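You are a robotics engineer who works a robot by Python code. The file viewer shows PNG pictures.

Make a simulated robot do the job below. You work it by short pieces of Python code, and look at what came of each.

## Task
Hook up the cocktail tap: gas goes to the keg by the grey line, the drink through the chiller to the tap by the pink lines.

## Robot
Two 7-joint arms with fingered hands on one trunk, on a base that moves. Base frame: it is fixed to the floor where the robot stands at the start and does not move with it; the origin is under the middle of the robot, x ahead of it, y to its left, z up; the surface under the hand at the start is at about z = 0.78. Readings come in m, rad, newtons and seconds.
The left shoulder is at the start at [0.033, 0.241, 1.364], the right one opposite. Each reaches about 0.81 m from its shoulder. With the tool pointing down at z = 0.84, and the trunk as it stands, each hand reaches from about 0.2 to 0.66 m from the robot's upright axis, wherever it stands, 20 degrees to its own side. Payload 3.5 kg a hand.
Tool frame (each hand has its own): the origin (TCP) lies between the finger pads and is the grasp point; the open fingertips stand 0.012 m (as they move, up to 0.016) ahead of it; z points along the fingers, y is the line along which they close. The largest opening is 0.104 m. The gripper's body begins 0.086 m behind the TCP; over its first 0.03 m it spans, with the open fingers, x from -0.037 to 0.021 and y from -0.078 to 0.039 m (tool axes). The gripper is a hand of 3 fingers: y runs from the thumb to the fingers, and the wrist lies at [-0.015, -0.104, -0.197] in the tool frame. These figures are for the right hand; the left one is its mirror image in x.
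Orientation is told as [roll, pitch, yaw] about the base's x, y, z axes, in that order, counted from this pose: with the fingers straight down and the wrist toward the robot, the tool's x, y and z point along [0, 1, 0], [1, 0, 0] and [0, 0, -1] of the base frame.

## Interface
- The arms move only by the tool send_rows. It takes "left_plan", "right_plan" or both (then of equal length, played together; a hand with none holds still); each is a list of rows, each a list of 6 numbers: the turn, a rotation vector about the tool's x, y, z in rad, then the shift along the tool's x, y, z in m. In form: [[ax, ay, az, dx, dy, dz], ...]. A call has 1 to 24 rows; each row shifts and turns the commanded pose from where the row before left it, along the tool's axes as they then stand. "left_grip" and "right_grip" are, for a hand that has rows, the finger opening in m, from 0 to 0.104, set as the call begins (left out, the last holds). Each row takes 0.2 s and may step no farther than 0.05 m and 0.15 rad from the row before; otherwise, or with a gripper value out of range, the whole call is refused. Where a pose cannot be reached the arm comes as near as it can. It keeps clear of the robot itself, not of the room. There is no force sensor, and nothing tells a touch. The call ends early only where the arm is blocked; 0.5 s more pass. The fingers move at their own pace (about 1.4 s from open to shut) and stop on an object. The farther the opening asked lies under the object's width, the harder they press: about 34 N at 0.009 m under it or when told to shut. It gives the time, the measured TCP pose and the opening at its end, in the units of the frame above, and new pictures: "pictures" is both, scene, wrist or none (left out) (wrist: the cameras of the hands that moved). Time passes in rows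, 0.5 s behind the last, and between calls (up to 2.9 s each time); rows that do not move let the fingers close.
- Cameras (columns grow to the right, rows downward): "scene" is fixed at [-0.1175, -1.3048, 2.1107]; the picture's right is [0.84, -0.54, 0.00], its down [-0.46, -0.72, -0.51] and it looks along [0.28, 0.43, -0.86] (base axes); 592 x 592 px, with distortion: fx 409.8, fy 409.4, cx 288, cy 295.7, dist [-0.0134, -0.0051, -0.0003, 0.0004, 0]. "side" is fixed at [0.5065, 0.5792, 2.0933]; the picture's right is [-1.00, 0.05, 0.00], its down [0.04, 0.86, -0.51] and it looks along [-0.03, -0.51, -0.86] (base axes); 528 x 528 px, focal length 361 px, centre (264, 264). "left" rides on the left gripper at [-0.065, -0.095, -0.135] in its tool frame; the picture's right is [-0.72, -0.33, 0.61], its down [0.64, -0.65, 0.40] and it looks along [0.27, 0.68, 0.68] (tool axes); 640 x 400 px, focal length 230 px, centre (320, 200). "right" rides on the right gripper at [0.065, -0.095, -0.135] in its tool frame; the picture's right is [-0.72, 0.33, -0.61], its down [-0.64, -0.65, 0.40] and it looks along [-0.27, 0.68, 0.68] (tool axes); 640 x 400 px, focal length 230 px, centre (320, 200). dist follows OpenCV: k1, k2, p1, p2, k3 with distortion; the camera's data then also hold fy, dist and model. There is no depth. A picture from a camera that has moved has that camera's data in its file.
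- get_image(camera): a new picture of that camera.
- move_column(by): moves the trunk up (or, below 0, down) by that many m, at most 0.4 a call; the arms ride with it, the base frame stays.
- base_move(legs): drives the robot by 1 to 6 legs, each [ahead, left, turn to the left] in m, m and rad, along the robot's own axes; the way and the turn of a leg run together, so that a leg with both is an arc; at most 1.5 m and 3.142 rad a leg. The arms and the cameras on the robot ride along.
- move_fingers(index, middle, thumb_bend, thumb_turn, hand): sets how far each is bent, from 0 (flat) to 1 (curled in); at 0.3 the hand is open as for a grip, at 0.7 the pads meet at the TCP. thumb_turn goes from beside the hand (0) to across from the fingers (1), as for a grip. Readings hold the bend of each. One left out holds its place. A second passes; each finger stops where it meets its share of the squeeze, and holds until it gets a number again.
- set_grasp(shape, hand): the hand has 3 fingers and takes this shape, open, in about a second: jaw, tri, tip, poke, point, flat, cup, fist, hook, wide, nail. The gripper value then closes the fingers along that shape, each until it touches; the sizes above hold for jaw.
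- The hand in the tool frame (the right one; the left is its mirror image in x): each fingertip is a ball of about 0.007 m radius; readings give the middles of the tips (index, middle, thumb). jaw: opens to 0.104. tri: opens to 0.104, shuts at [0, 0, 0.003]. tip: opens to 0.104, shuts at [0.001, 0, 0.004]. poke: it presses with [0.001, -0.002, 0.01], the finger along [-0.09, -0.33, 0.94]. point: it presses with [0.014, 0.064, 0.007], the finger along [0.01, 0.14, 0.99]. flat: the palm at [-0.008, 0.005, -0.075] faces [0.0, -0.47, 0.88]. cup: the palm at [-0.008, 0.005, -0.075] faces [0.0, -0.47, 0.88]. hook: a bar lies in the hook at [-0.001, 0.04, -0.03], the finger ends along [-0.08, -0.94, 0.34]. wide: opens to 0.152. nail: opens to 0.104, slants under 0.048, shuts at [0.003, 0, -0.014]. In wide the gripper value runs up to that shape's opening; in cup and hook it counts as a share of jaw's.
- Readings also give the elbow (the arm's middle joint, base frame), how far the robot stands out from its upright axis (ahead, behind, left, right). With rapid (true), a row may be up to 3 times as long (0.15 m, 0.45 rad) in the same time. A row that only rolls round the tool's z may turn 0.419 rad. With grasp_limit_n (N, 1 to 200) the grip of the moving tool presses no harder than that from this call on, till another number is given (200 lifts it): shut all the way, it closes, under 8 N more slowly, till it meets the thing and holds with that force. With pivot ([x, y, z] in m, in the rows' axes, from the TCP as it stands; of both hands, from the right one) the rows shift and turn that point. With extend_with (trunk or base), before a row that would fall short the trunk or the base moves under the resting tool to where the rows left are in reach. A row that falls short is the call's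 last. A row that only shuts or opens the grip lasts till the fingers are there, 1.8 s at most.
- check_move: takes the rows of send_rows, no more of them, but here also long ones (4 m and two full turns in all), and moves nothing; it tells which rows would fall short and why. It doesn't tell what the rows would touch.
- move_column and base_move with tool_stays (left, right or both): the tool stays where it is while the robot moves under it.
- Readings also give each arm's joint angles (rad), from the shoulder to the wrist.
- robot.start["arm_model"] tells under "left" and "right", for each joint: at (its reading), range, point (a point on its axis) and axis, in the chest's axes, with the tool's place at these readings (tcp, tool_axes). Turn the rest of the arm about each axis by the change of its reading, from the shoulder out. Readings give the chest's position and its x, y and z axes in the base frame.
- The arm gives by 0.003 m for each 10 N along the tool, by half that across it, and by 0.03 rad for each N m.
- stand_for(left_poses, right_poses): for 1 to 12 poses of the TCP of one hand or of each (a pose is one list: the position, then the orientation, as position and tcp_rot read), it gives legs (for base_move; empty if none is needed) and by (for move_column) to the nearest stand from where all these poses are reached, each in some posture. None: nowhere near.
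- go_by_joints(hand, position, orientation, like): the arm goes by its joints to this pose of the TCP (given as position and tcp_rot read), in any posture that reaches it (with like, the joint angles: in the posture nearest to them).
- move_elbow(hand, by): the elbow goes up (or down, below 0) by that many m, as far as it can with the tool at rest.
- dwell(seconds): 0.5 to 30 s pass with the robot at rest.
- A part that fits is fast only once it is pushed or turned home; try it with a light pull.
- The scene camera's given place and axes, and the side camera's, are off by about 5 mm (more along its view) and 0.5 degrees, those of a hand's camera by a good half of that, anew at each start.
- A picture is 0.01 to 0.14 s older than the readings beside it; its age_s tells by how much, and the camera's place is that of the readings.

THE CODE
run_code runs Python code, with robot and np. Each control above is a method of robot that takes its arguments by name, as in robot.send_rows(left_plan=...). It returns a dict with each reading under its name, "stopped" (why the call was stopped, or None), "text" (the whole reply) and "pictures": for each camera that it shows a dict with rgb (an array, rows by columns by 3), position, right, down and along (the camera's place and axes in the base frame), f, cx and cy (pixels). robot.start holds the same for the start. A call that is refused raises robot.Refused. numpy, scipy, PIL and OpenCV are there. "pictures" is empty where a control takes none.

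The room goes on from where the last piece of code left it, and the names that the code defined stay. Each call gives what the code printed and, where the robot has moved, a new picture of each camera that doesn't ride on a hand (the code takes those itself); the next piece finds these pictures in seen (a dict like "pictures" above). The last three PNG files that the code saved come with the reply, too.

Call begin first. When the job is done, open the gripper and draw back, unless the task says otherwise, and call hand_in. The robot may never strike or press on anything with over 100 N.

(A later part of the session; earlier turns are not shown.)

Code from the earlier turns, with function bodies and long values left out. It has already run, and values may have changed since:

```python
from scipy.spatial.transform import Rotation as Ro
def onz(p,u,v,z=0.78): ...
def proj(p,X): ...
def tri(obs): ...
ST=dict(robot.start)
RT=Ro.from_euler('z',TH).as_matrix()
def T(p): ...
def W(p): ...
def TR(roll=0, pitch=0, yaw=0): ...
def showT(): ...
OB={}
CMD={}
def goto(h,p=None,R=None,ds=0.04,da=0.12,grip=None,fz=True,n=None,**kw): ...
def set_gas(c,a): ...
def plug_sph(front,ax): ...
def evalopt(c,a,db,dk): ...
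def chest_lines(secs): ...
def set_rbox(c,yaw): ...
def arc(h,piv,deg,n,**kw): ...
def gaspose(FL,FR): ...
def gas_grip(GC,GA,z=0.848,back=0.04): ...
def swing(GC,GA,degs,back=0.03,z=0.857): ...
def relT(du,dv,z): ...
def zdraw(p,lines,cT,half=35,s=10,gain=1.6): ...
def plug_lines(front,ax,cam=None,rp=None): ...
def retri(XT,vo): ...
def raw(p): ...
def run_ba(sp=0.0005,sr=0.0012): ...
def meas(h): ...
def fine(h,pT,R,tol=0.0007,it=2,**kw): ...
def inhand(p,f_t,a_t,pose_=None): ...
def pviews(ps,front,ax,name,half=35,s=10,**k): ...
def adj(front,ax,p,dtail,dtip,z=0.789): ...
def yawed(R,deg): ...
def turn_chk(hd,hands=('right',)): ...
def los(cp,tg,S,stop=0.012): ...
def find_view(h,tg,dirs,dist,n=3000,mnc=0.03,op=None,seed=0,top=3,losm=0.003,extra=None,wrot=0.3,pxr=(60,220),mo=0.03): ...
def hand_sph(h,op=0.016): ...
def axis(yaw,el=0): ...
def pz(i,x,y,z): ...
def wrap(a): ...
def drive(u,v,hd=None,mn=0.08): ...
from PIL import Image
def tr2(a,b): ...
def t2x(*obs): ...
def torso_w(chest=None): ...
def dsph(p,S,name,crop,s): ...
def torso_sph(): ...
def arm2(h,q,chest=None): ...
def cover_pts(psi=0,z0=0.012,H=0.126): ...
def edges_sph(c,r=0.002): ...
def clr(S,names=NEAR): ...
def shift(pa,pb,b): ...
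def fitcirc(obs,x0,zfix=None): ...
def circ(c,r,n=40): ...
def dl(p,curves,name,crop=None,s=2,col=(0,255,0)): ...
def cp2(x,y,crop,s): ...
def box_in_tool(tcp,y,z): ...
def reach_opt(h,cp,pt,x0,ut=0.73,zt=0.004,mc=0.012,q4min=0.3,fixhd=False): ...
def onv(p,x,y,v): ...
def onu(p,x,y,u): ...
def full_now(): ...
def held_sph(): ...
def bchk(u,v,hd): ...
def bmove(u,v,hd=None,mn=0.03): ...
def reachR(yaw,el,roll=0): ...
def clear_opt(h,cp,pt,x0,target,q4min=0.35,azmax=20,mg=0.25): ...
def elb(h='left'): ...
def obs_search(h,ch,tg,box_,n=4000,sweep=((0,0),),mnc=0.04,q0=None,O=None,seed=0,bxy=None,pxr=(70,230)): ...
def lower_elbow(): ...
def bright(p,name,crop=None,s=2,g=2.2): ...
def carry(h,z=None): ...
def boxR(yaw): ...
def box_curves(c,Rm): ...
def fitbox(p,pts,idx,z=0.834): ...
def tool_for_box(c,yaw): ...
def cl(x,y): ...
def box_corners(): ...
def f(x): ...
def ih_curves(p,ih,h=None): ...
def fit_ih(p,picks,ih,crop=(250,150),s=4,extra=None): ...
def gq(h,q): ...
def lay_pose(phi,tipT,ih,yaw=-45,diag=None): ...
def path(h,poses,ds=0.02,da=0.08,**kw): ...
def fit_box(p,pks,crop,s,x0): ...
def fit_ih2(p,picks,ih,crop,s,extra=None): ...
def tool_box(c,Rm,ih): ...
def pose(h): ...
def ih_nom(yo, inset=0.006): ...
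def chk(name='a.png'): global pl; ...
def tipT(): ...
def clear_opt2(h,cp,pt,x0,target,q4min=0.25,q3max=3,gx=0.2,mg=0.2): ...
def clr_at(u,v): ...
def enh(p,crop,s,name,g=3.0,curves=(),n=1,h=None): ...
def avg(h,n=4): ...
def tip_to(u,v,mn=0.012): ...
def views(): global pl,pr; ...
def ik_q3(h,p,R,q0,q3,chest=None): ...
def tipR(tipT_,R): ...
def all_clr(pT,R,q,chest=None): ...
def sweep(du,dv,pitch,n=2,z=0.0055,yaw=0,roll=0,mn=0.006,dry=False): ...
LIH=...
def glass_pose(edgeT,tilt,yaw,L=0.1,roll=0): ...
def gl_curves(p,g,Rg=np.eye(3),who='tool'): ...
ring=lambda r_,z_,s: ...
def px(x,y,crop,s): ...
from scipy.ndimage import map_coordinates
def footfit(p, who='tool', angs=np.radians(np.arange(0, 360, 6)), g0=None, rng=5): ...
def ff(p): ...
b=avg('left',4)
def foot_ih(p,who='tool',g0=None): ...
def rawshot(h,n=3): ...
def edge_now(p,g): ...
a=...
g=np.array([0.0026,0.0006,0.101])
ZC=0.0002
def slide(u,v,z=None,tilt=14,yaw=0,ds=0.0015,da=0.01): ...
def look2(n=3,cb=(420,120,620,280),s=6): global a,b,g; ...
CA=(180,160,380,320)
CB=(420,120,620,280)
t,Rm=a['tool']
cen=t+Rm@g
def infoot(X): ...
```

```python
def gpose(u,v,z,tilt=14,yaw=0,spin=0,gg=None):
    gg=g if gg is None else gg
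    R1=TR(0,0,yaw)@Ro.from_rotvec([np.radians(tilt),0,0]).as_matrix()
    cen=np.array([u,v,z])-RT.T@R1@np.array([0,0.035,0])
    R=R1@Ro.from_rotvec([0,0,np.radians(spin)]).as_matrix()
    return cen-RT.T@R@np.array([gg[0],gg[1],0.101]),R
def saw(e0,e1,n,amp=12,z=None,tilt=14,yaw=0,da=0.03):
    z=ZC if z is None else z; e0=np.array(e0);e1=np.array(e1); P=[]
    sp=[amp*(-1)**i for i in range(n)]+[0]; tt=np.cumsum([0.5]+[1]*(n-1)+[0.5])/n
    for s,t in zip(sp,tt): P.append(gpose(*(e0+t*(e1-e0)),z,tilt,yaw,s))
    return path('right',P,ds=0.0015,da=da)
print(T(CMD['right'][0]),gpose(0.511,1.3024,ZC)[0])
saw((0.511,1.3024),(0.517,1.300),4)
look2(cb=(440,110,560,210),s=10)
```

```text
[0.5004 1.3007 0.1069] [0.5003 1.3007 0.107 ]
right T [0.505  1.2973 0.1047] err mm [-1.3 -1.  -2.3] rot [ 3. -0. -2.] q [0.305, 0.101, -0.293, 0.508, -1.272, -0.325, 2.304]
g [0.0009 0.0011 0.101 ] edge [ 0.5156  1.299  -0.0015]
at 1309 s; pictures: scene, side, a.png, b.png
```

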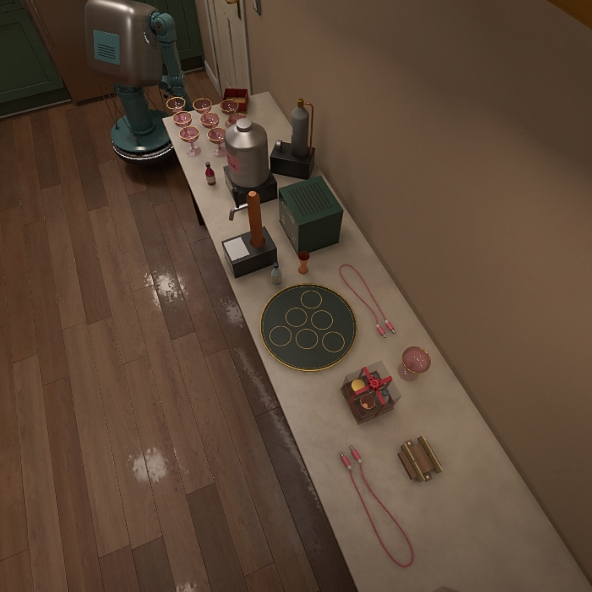

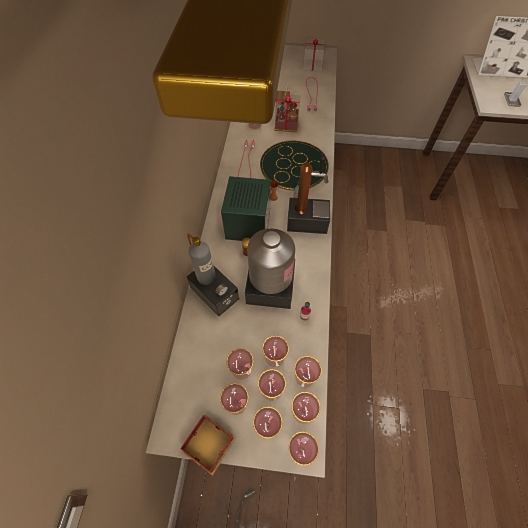

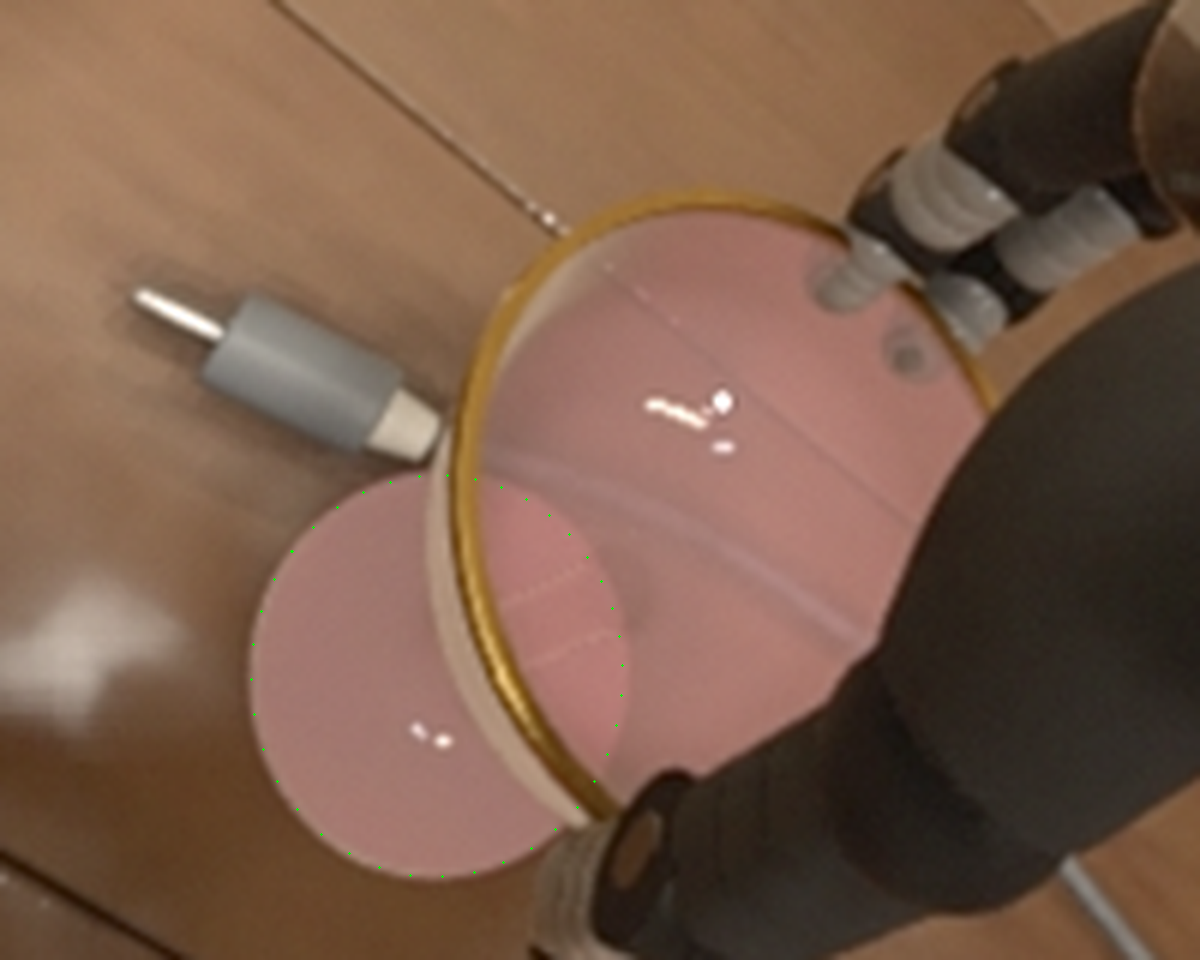

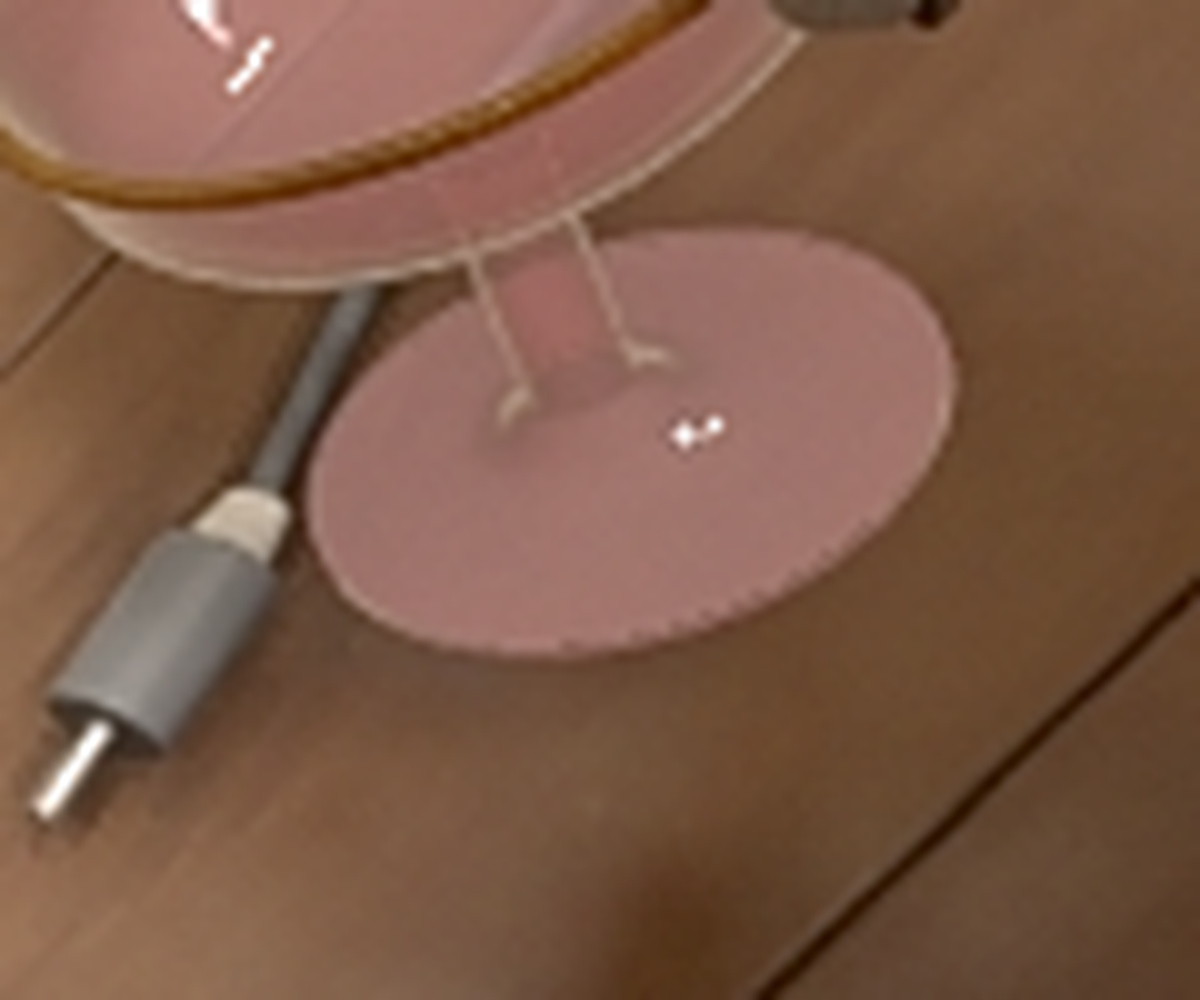

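```python
a=rawshot('right',6); b=avg('left',6)
g,off=foot_ih(a,'tc',g); print(g,off)
CB=(440,110,560,210)
# fit foot in left picture too (world xy, assuming leading edge on floor)
def foot_world(p,c0,Rm,angs):
    c=c0.copy(); im=p['rgb'].astype(float)[...,2]
    for it in range(4):
        A=[];y=[]; cc=proj(p,c)
        for an in angs:
            P=c+Rm@np.array([0.035*np.cos(an),0.035*np.sin(an),0]); e=proj(p,P); d=(e-cc)/np.linalg.norm(e-cc)
            s=np.arange(-3.5,3.51,0.25); Q=e[None]+s[:,None]*d; v=map_coordinates(im,[Q[:,1],Q[:,0]],order=1); hi=v[:4].mean(); lo=v[-4:].mean()
            if hi-lo<14: continue
            y.append(s[0]+0.25*np.clip((v-lo)/(hi-lo),0,1).sum()-0.125)
            A.append([d@(proj(p,P+dd)-e)/0.001 for dd in np.eye(3)[:2]*0.001]+[1])
        s_=np.linalg.lstsq(np.array(A),np.array(y),rcond=None)[0]; c[:2]+=s_[:2]
    return c,s_[2]
t,Rm=a['tool']; c0=t+Rm@g; c0[2]=0.035*np.sin(np.radians(14))+0.001
cb_,o1=foot_world(b,c0,Rm,np.radians(np.r_[np.arange(-150,40,5)])); ca_,o2=foot_world(a,c0,Rm,np.radians(np.arange(205,415,5)))
print(T(c0),T(cb_),o1,T(ca_),o2)
def inf2(X,c): 
    d=Rm.T@(X-c); return np.r_[d[:2],-d[2],np.hypot(*d[:2])]*1000
for B,z in (((266,488),0.009),((295,425),0.0077),((325,360),0.0063),((355,300),0.005)):
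    X=onz(b,*px(*B,CB,10),z); print(' b',T(X),inf2(X,cb_).round(1))
for A,z in (((437,440),0.009),((510,462),0.0072),((570,483),0.0056),((690,530),0.0025)):
    X=onz(a,*px(*A,CA,6),z); print(' a',T(X),inf2(X,ca_).round(1))
print('tip',T(onz(b,*px(40,815,CB,10),0.009)),T(onz(a,*px(137,295,CA,6),0.009)))
print({k:OB[k] for k in ('bottle','jar','jigger','sbottle','gift','rib','glassR')})
print(LIH)
```

```text
[0.0009 0.0011 0.101 ] 0.4109459646828951
[0.4816 1.299  0.0095] [0.4812 1.2983 0.0095] 0.3016755526733035 [0.4809 1.2992 0.0095] -0.06868915243957438
 b [0.5119 1.3235 0.009 ] [25.2 29.8  6.8 39.1]
 b [0.5161 1.3126 0.0077] [14.4 34.3  6.6 37.2]
 b [0.5206 1.3013 0.0063] [ 3.1 39.   6.4 39.1]
 b [0.5246 1.2906 0.005 ] [-7.6 43.1  6.1 43.8]
 a [0.511  1.3254 0.009 ] [26.2 29.2  6.7 39.3]
 a [0.5164 1.3116 0.0072] [12.4 34.9  6.3 37.1]
 a [0.5206 1.2992 0.0056] [ 0.  39.5  5.8 39.5]
 a [0.5289 1.272  0.0025] [-27.2  48.3   4.9  55.4]
tip [0.5015 1.3811 0.009 ] [0.5002 1.3807 0.009 ]
{'bottle': ('c', array([0.312 , 0.086 , 0.8375]), 0.02, 0.057499999999999996), 'jar': ('c', array([ 0.556, -0.176,  0.828]), 0.021, 0.04799999999999999), 'jigger': ('c', array([ 0.505, -0.495,  0.825]), 0.022, 0.044999999999999984), 'sbottle': ('c', array([ 0.39  , -0.5   ,  0.8325]), 0.017, 0.05249999999999999), 'gift': ('b', array([ 0.49, -1.04,  0.85]), array([0.07, 0.07, 0.07]), np.float64(0.0)), 'rib': ('b', array([ 0.54 , -1.27 ,  0.805]), array([0.06 , 0.06 , 0.025]), np.float64(0.0)), 'glassR': ('c', array([ 0.665, -1.01 ,  0.84 ]), 0.045, 0.06)}
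(array([0.0009, 0.0279, 0.0808]), array([[-0.7053, -0.7086, -0.02  ],
       [ 0.0386, -0.0102, -0.9992],
       [ 0.7078, -0.7055,  0.0345]]))
at 1309 s; pictures: none, as the robot has not moved
```

```python
def gl(u,v,z,tilt=14,yaw=0,spin=0,ds=0.002,da=0.015):
    p,R=gpose(u,v,z,tilt,yaw,spin); return goto('right',W(p),R,ds=ds,da=da,fz=False)
gl(0.505,1.299,0.002)
gl(0.485,1.299,0.03,ds=0.004)
bmove(0.135,1.40,None,mn=0.003)
showT()
look2(cb=(400,100,640,300),s=5)
```

```text
right T [0.4937 1.2991 0.1069] err mm [-0.7  1.1 -1.8] fk [ 0.8  1.6 -0.7] rot [ 1. -0.  1.] open 0.0804
right T [0.4742 1.299  0.1338] err mm [-0.3  0.9 -2.9] fk [ 0.5  0.8 -0.7] rot [ 1. -0.  1.] open 0.0804
bchk [(0.0078, 'line'), (0.2637, 'wall'), (0.2827, 'dhandle')]
base [0.1337 1.4037] 43.7
left T [0.4599 1.5931 0.2103] rpy [-1.2  2.2 -9.8] open 0.0151 q [0.545, -0.147, -0.972, 0.763, -0.129, -0.305, 0.148] elb [0.1697 1.6795 0.6008]
right T [0.4889 1.382  0.1341] rpy [ 0.1 13.9  0.1] open 0.0804 q [0.077, 0.106, -0.255, 0.915, -0.939, -0.44, 1.892] elb [0.383  1.2753 0.61  ]
base (array([0.1337, 1.4037]), 0.763) chest [0.2561 1.5195 0.9063] t 1314.7
g [0.0004 0.0012 0.101 ] edge [0.4997 1.3821 0.0274]
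at 1315 s; pictures: scene, side, a.png, b.png
```

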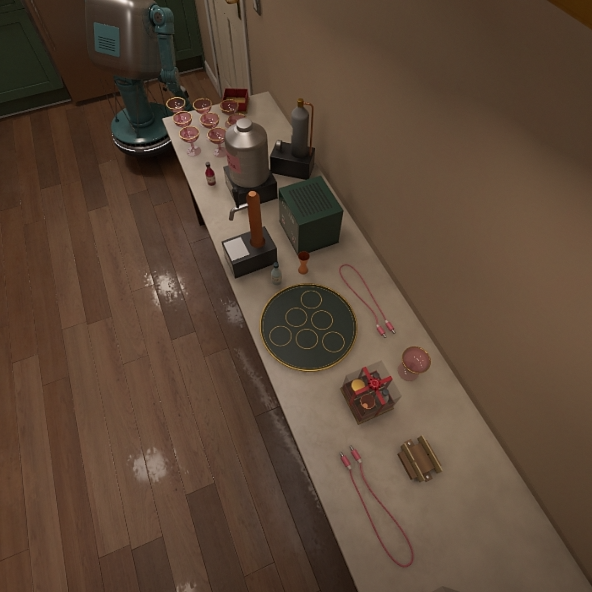

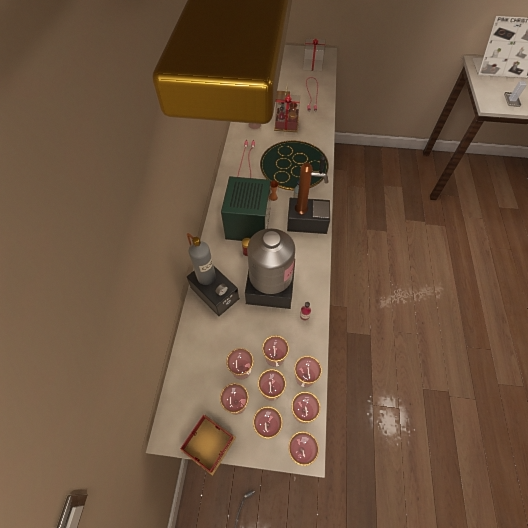

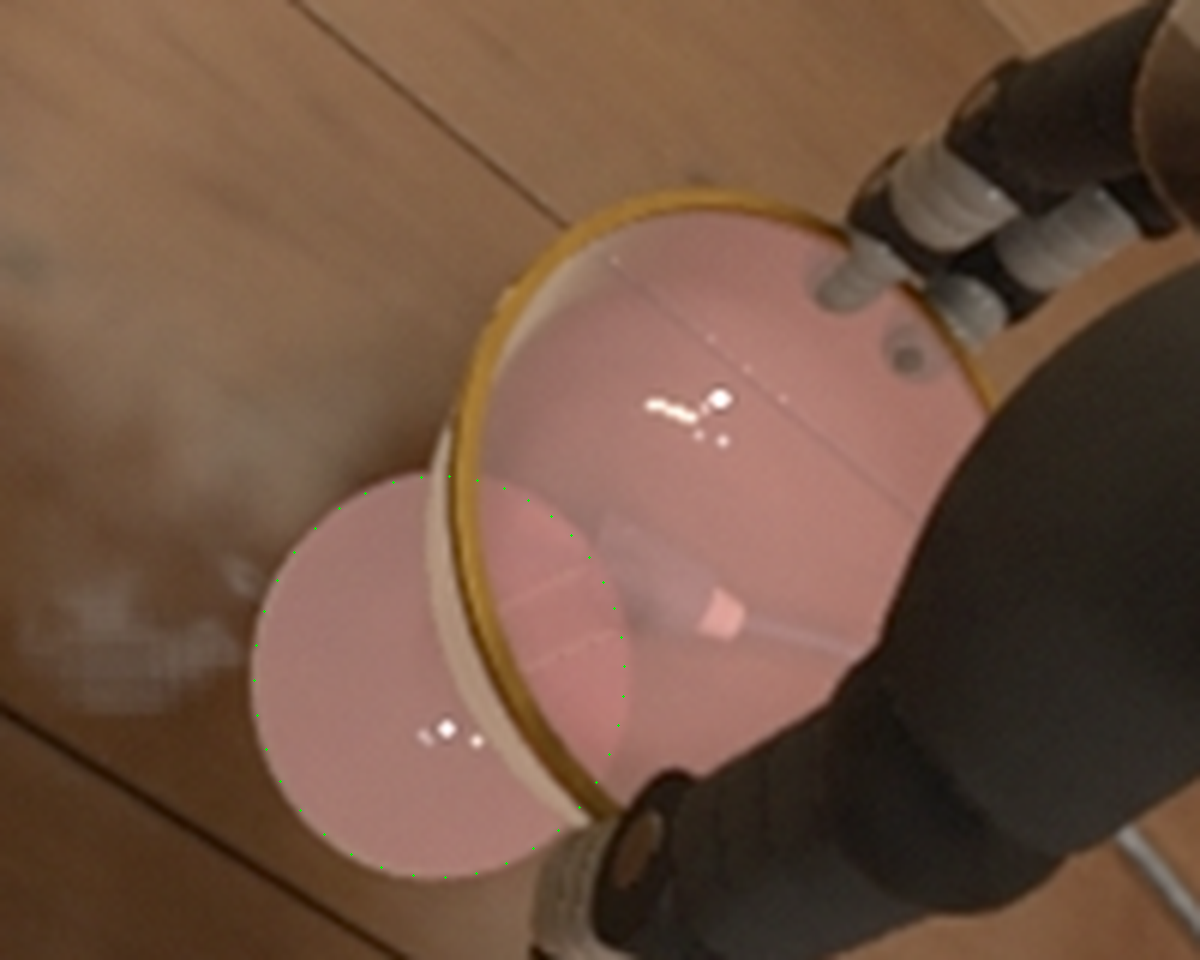

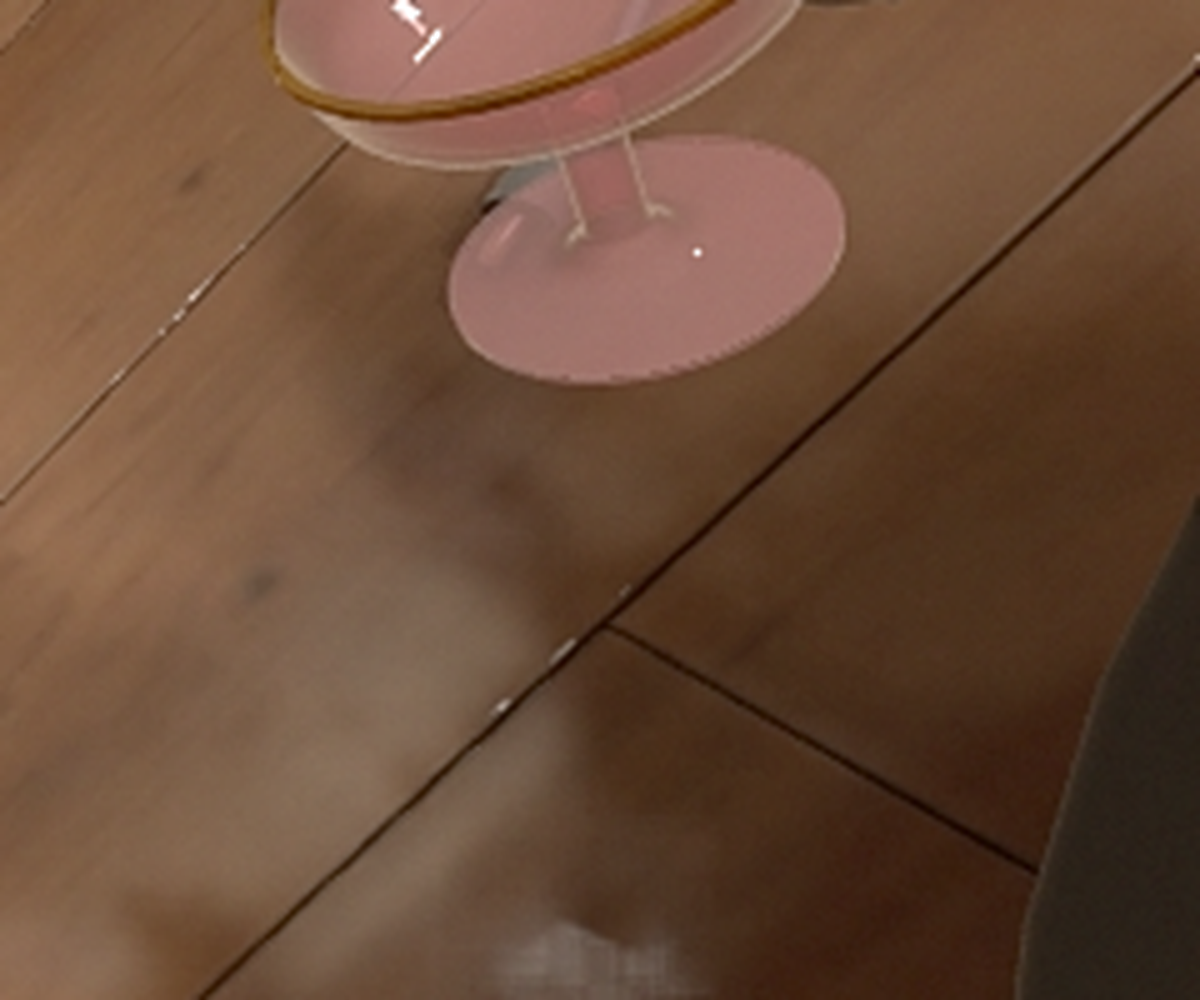

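```python
YW=-35
gl(0.488,1.390,0.025,yaw=YW,ds=0.004,da=0.05)
gl(0.488,1.390,0.008,yaw=YW,ds=0.003)
gl(0.488,1.390,0.002,yaw=YW,ds=0.001)
def find_floor(u,v,z0,yaw,tilt=14,step=0.001,nmax=7):
    global g,a
    sx=np.array([-np.sin(np.radians(yaw)),np.cos(np.radians(yaw))]); z=z0; gg=g.copy()
    a=rawshot('right',2); g0,_=foot_ih(a,'tc',g); sgn=1 if g0[0]>0 else -1; o=-0.001*sgn
    for k in range(nmax):
        z-=step; p,R=gpose(u+o*sx[0],v+o*sx[1],z,tilt,yaw,0,gg); q_=[(p,R)]
        o=-o; p,R=gpose(u+o*sx[0],v+o*sx[1],z,tilt,yaw,0,gg); q_.append((p,R))
        path('right',q_,ds=0.0005)
        a=rawshot('right',2); g1,_=foot_ih(a,'tc',g0); print(round(z,4),g1,edge_now(a,g1),ST['right_opening'])
        if np.linalg.norm(g1-g0)>0.0004: g=g1; return z
    return None
zc=find_floor(0.488,1.390,0.002,YW); print(zc)
```

```text
right T [0.4801 1.3957 0.1327] err mm [ 1.1 -0.1  0.9] fk [0.6 0.3 1.2] rot [ 3. -4.  4.] open 0.0804
right T [0.4807 1.397  0.1152] err mm [1.7 1.3 0.4] fk [1.3 1.  0.4] rot [ 3. -4. -2.] open 0.0804
right T [0.4811 1.3952 0.1093] err mm [ 2.1 -0.6  0.5] fk [ 1.  -0.7  1. ] rot [ 1. -4. -1.] open 0.0804
right T [0.4803 1.3944 0.1091] err mm [ 0.7 -2.2  1.3] rot [ 3. -3. -3.] q [0.305, -0.04, -0.168, 0.51, -1.026, -0.56, 2.482]
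0.001 [0.0007 0.0015 0.101 ] [0.4895 1.3893 0.0011] 0.0804
right T [0.479  1.3939 0.1083] err mm [ 0.5 -1.   1.5] rot [ 1. -1. -3.] q [0.305, -0.017, -0.25, 0.515, -0.963, -0.578, 2.505]
0.0 [0.0005 0.0015 0.101 ] [0.4889 1.3879 0.0003] 0.0804
right T [0.48   1.3958 0.1063] err mm [ 0.4 -0.8  0.5] rot [ 3. -3. -3.] q [0.321, -0.023, -0.255, 0.487, -0.977, -0.576, 2.525]
-0.001 [0.0044 0.0017 0.101 ] [ 0.4916  1.3926 -0.0009] 0.0811
-0.001
at 1327 s; pictures: scene, side
```

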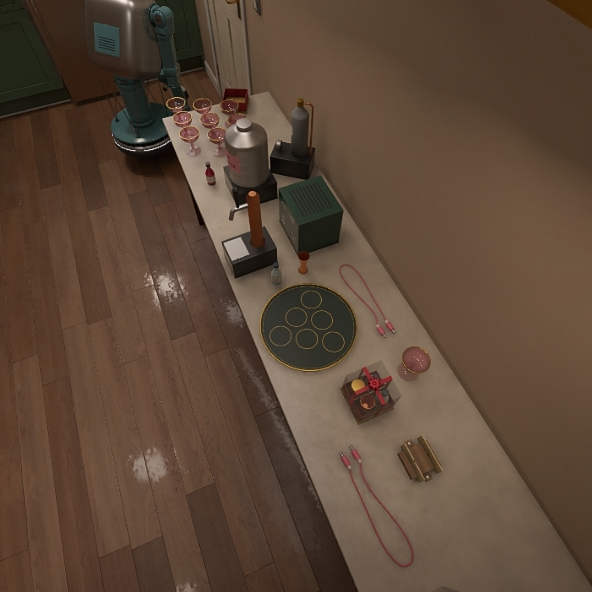

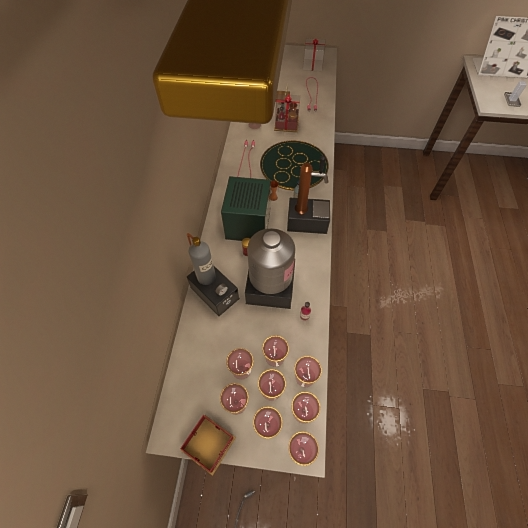

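```python
ZC=-0.0002
gl(0.4905,1.390,ZC,yaw=YW,ds=0.0005)
look2(cb=(450,110,570,210),s=10); b0=b; a0=a
enh(b0,(450,110,570,210),10,'c.png',g=2.0)
gl(0.5045,1.3785,ZC,yaw=YW,ds=0.001)
look2(cb=(450,110,570,210),s=10)
```

```text
right T [0.4797 1.3918 0.1078] err mm [ 0.9 -1.   1.1] fk [ 0.7 -1.6  1.4] rot [ 3. -3. -3.] open 0.081
g [0.0035 0.0016 0.101 ] edge [0.4911 1.3883 0.0013]
right T [0.4936 1.3827 0.1086] err mm [0.2 0.7 1.9] fk [0.2 0.1 0.5] rot [ 3. -3. -3.] open 0.0804
g [0.001  0.0017 0.101 ] edge [0.5036 1.3769 0.0011]
at 1333 s; pictures: scene, side, c.png, a.png, b.png
```

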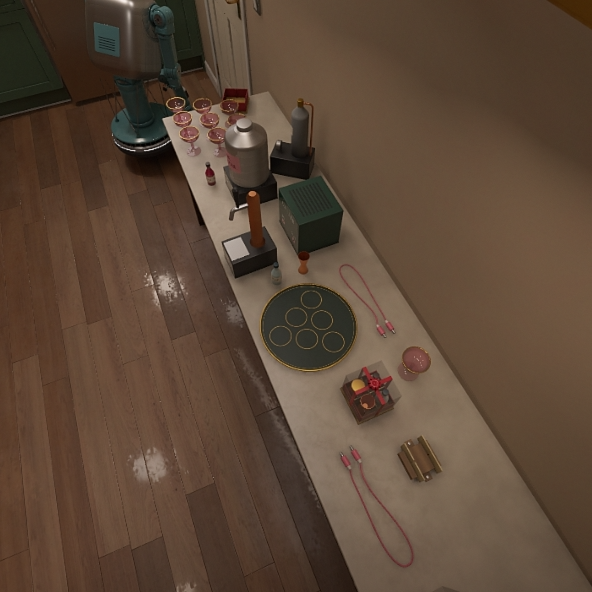

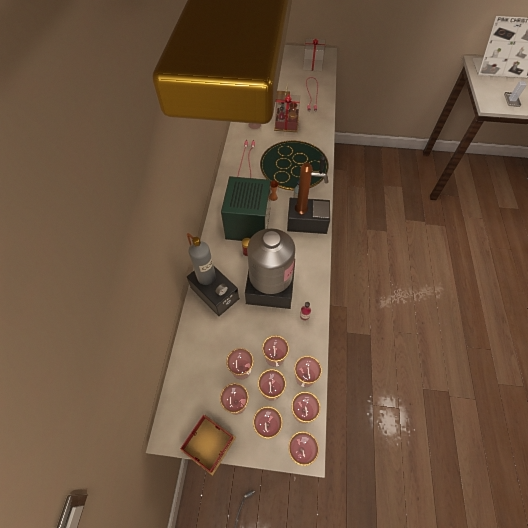

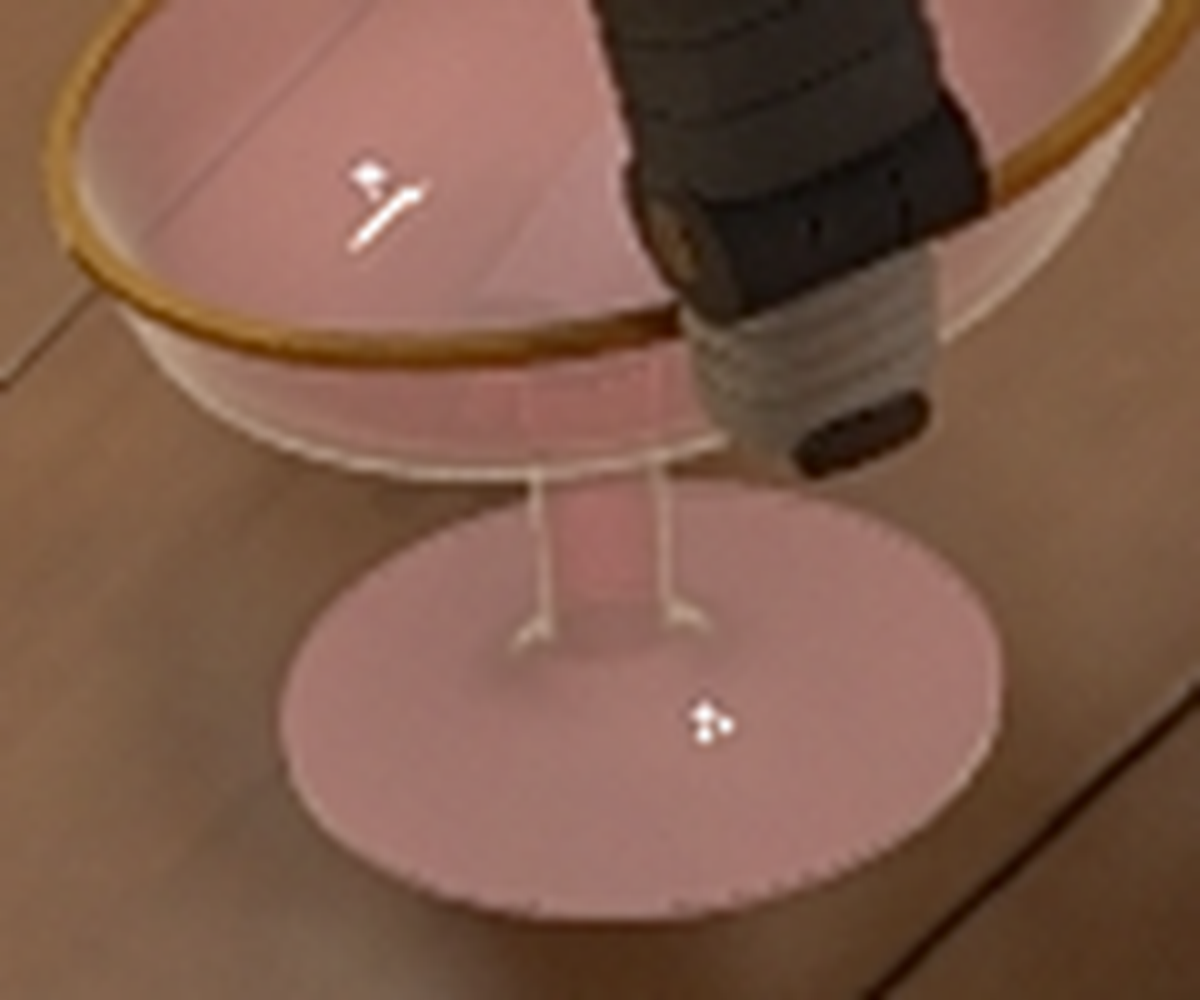

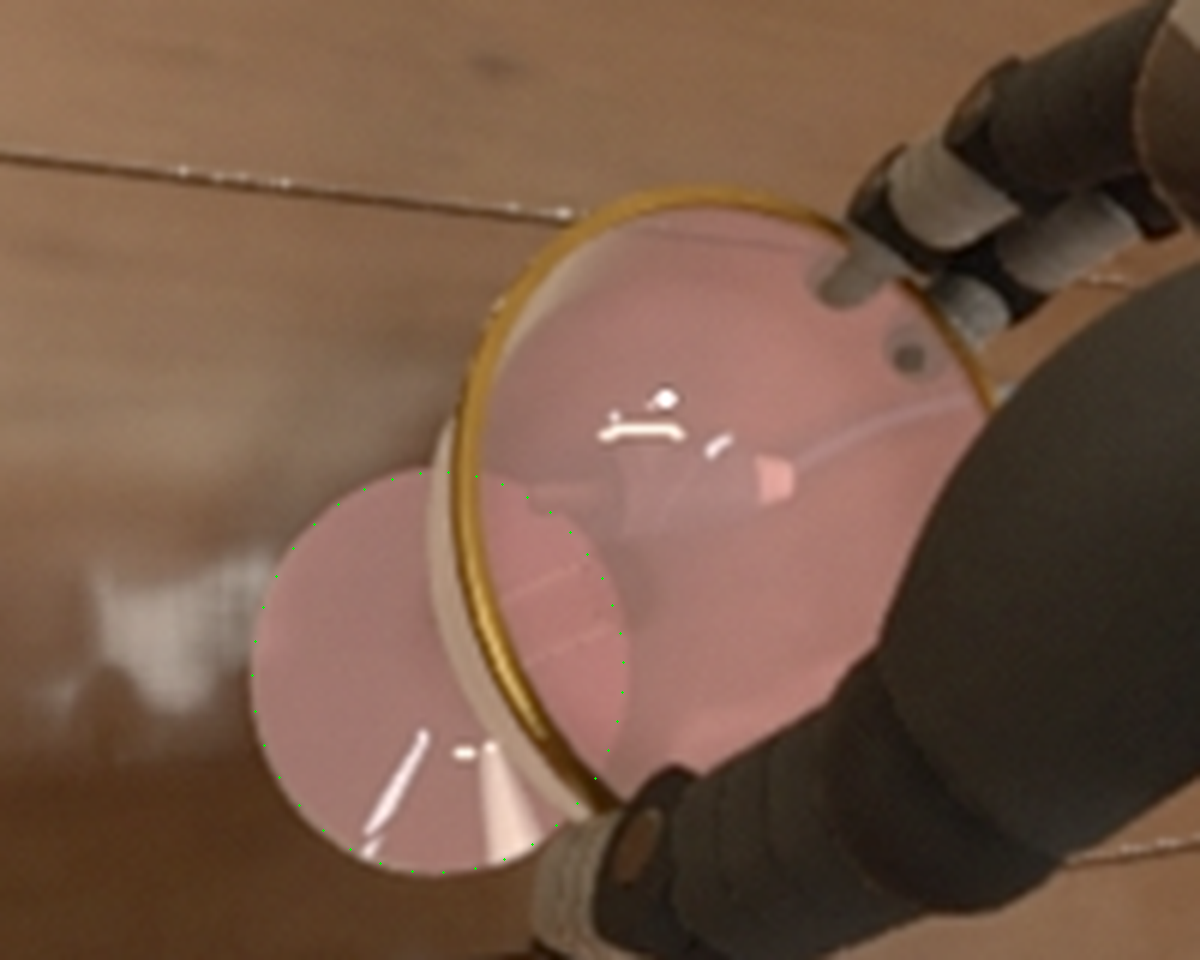

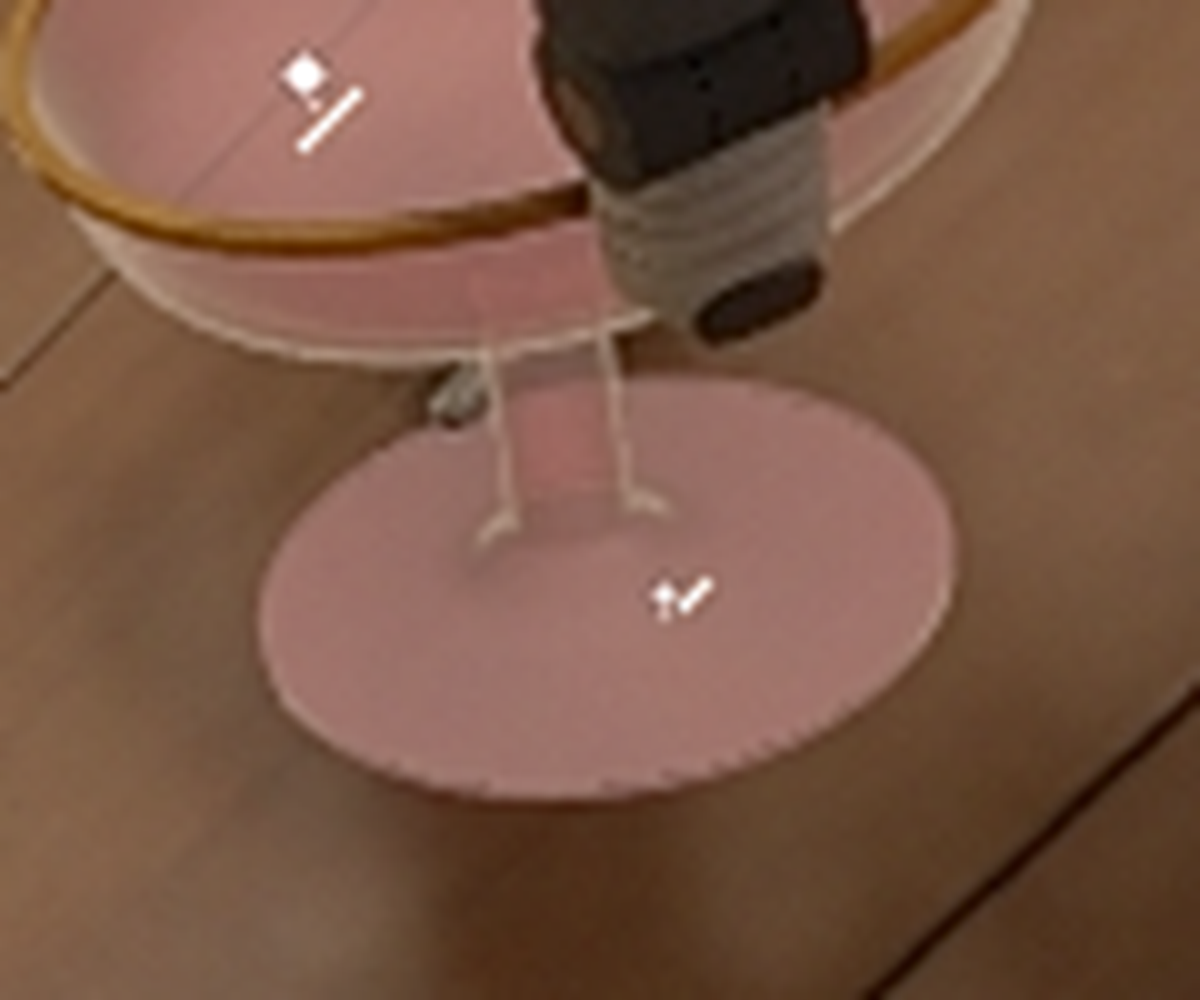

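```python
CB=(450,110,570,210)
t,Rm=a['tool']; cen=t+Rm@g
X=onz(a,*px(530,497,CA,6),0.009); print('tip a',T(X),inf2(X,cen).round(1))
X=onz(b,*px(452,405,CB,10),0.009); print('tip b',T(X),inf2(X,cen).round(1))
for A,z in (((795,480),0.009),((620,492),0.009),((900,420),0.005),((990,395),0.0025)): print(T(onz(a,*px(*A,CA,6),z)))
def enh2(p,crop,s,name,lo=None,hi=None,ch=None):
    x=p['rgb'][crop[1]:crop[3],crop[0]:crop[2]].astype(float)
    m=x.mean((0,1)); sd=x.std((0,1)); y=np.clip(128+(x-np.median(x,axis=(0,1)))*(hi or 6),0,255).astype(np.uint8)
    Image.fromarray(y).resize((y.shape[1]*s,y.shape[0]*s),Image.BICUBIC).save(name)
enh2(a,(250,215,330,275),15,'a.png',hi=8); enh2(a0,(250,200,330,260),15,'b.png',hi=8)
```

```text
tip a [0.505  1.3824 0.009 ] [ 5.3 31.2  7.2 31.7]
tip b [0.5055 1.3801 0.009 ] [ 3.7 32.8  7.6 33. ]
[0.5092 1.324  0.009 ]
[0.5062 1.364  0.009 ]
[0.5237 1.2936 0.005 ]
[0.5312 1.2651 0.0025]
at 1333 s; pictures: a.png, b.png
```

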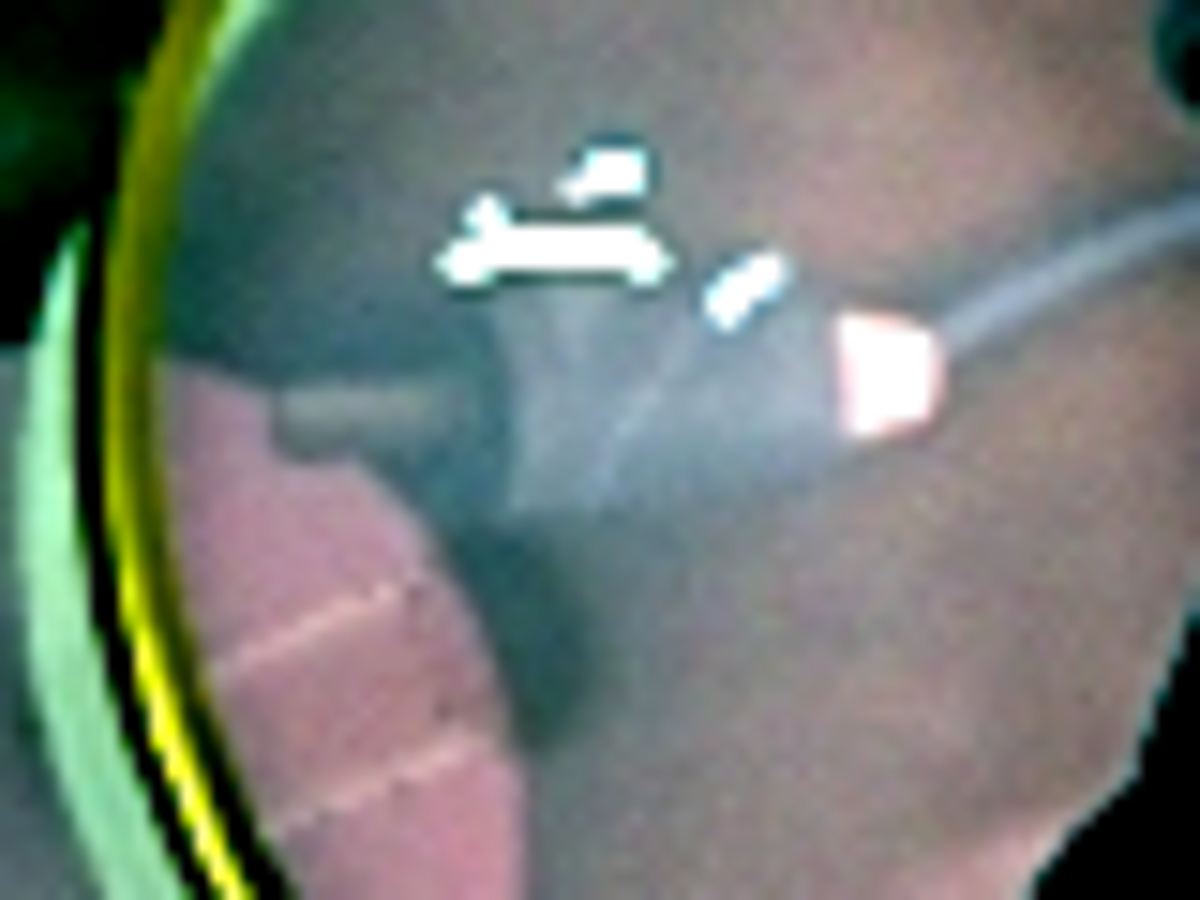

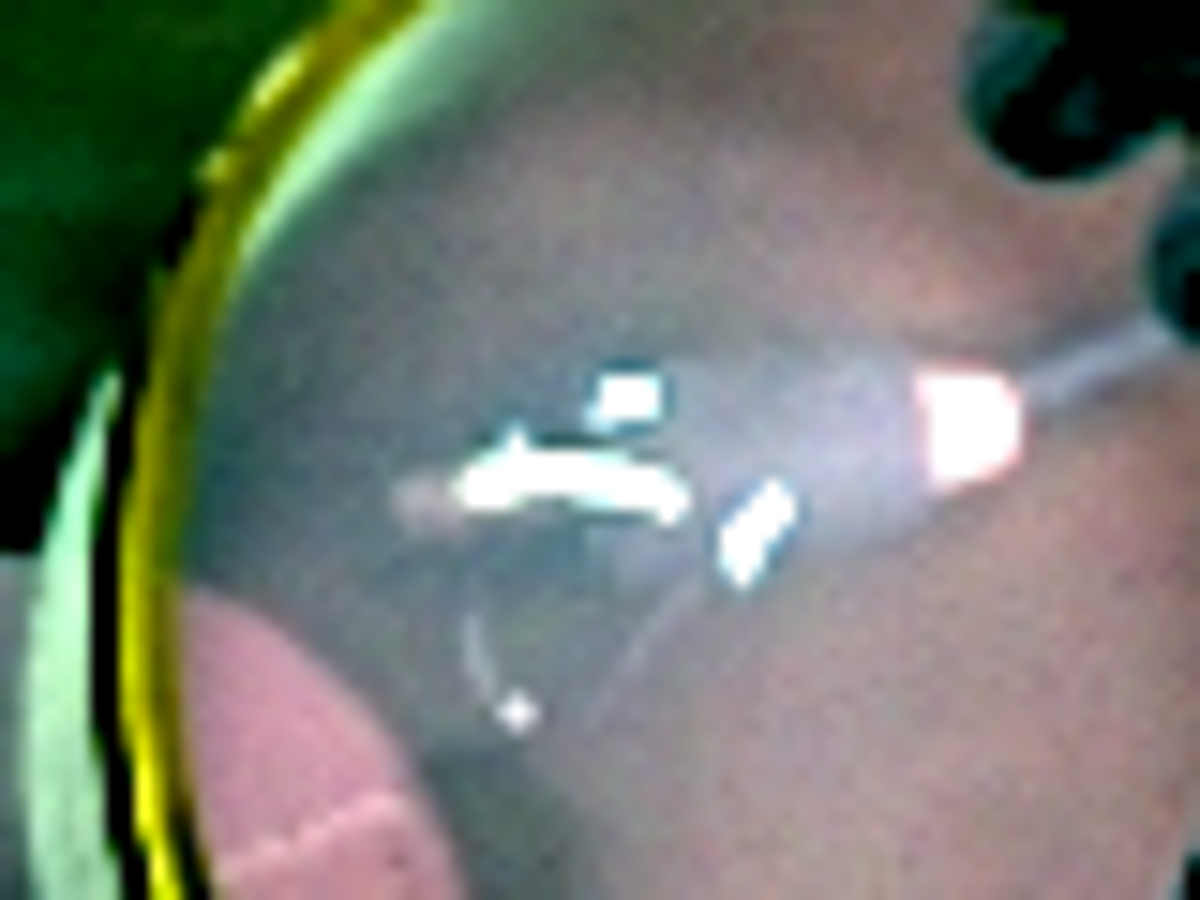

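```python
gl(0.494,1.383,0.001,yaw=YW,ds=0.001)
gl(0.490,1.380,0.007,yaw=-10,ds=0.002,da=0.04)
gl(0.522,1.375,0.007,yaw=-10,ds=0.002)
gl(0.535,1.365,0.007,yaw=-10,ds=0.002)
look2(cb=(430,80,590,200),s=7)
enh2(a,(230,190,350,280),10,'c.png',hi=7)
```

```text
right T [0.4843 1.3887 0.1087] err mm [0.  0.2 0.8] fk [ 1.6 -1.5  0.5] rot [ 3. -3. -3.] open 0.0805
right T [0.4801 1.3809 0.1159] err mm [ 1.2 -0.   2. ] fk [ 2.6 -0.3  0.9] rot [ 2. -1.  3.] open 0.0805
right T [0.5119 1.3751 0.1181] err mm [ 1.  -0.9  4.2] fk [-0.4 -1.7  2.6] rot [-1.  1. -0.] open 0.0806
right T [0.5249 1.3647 0.1158] err mm [ 1.1 -1.2  1.9] fk [0.4 1.  2.1] rot [ 0.  1. -0.] open 0.0806
g [0.0022 0.0018 0.101 ] edge [0.536  1.3661 0.0091]
at 1344 s; pictures: scene, side, a.png, b.png, c.png
```

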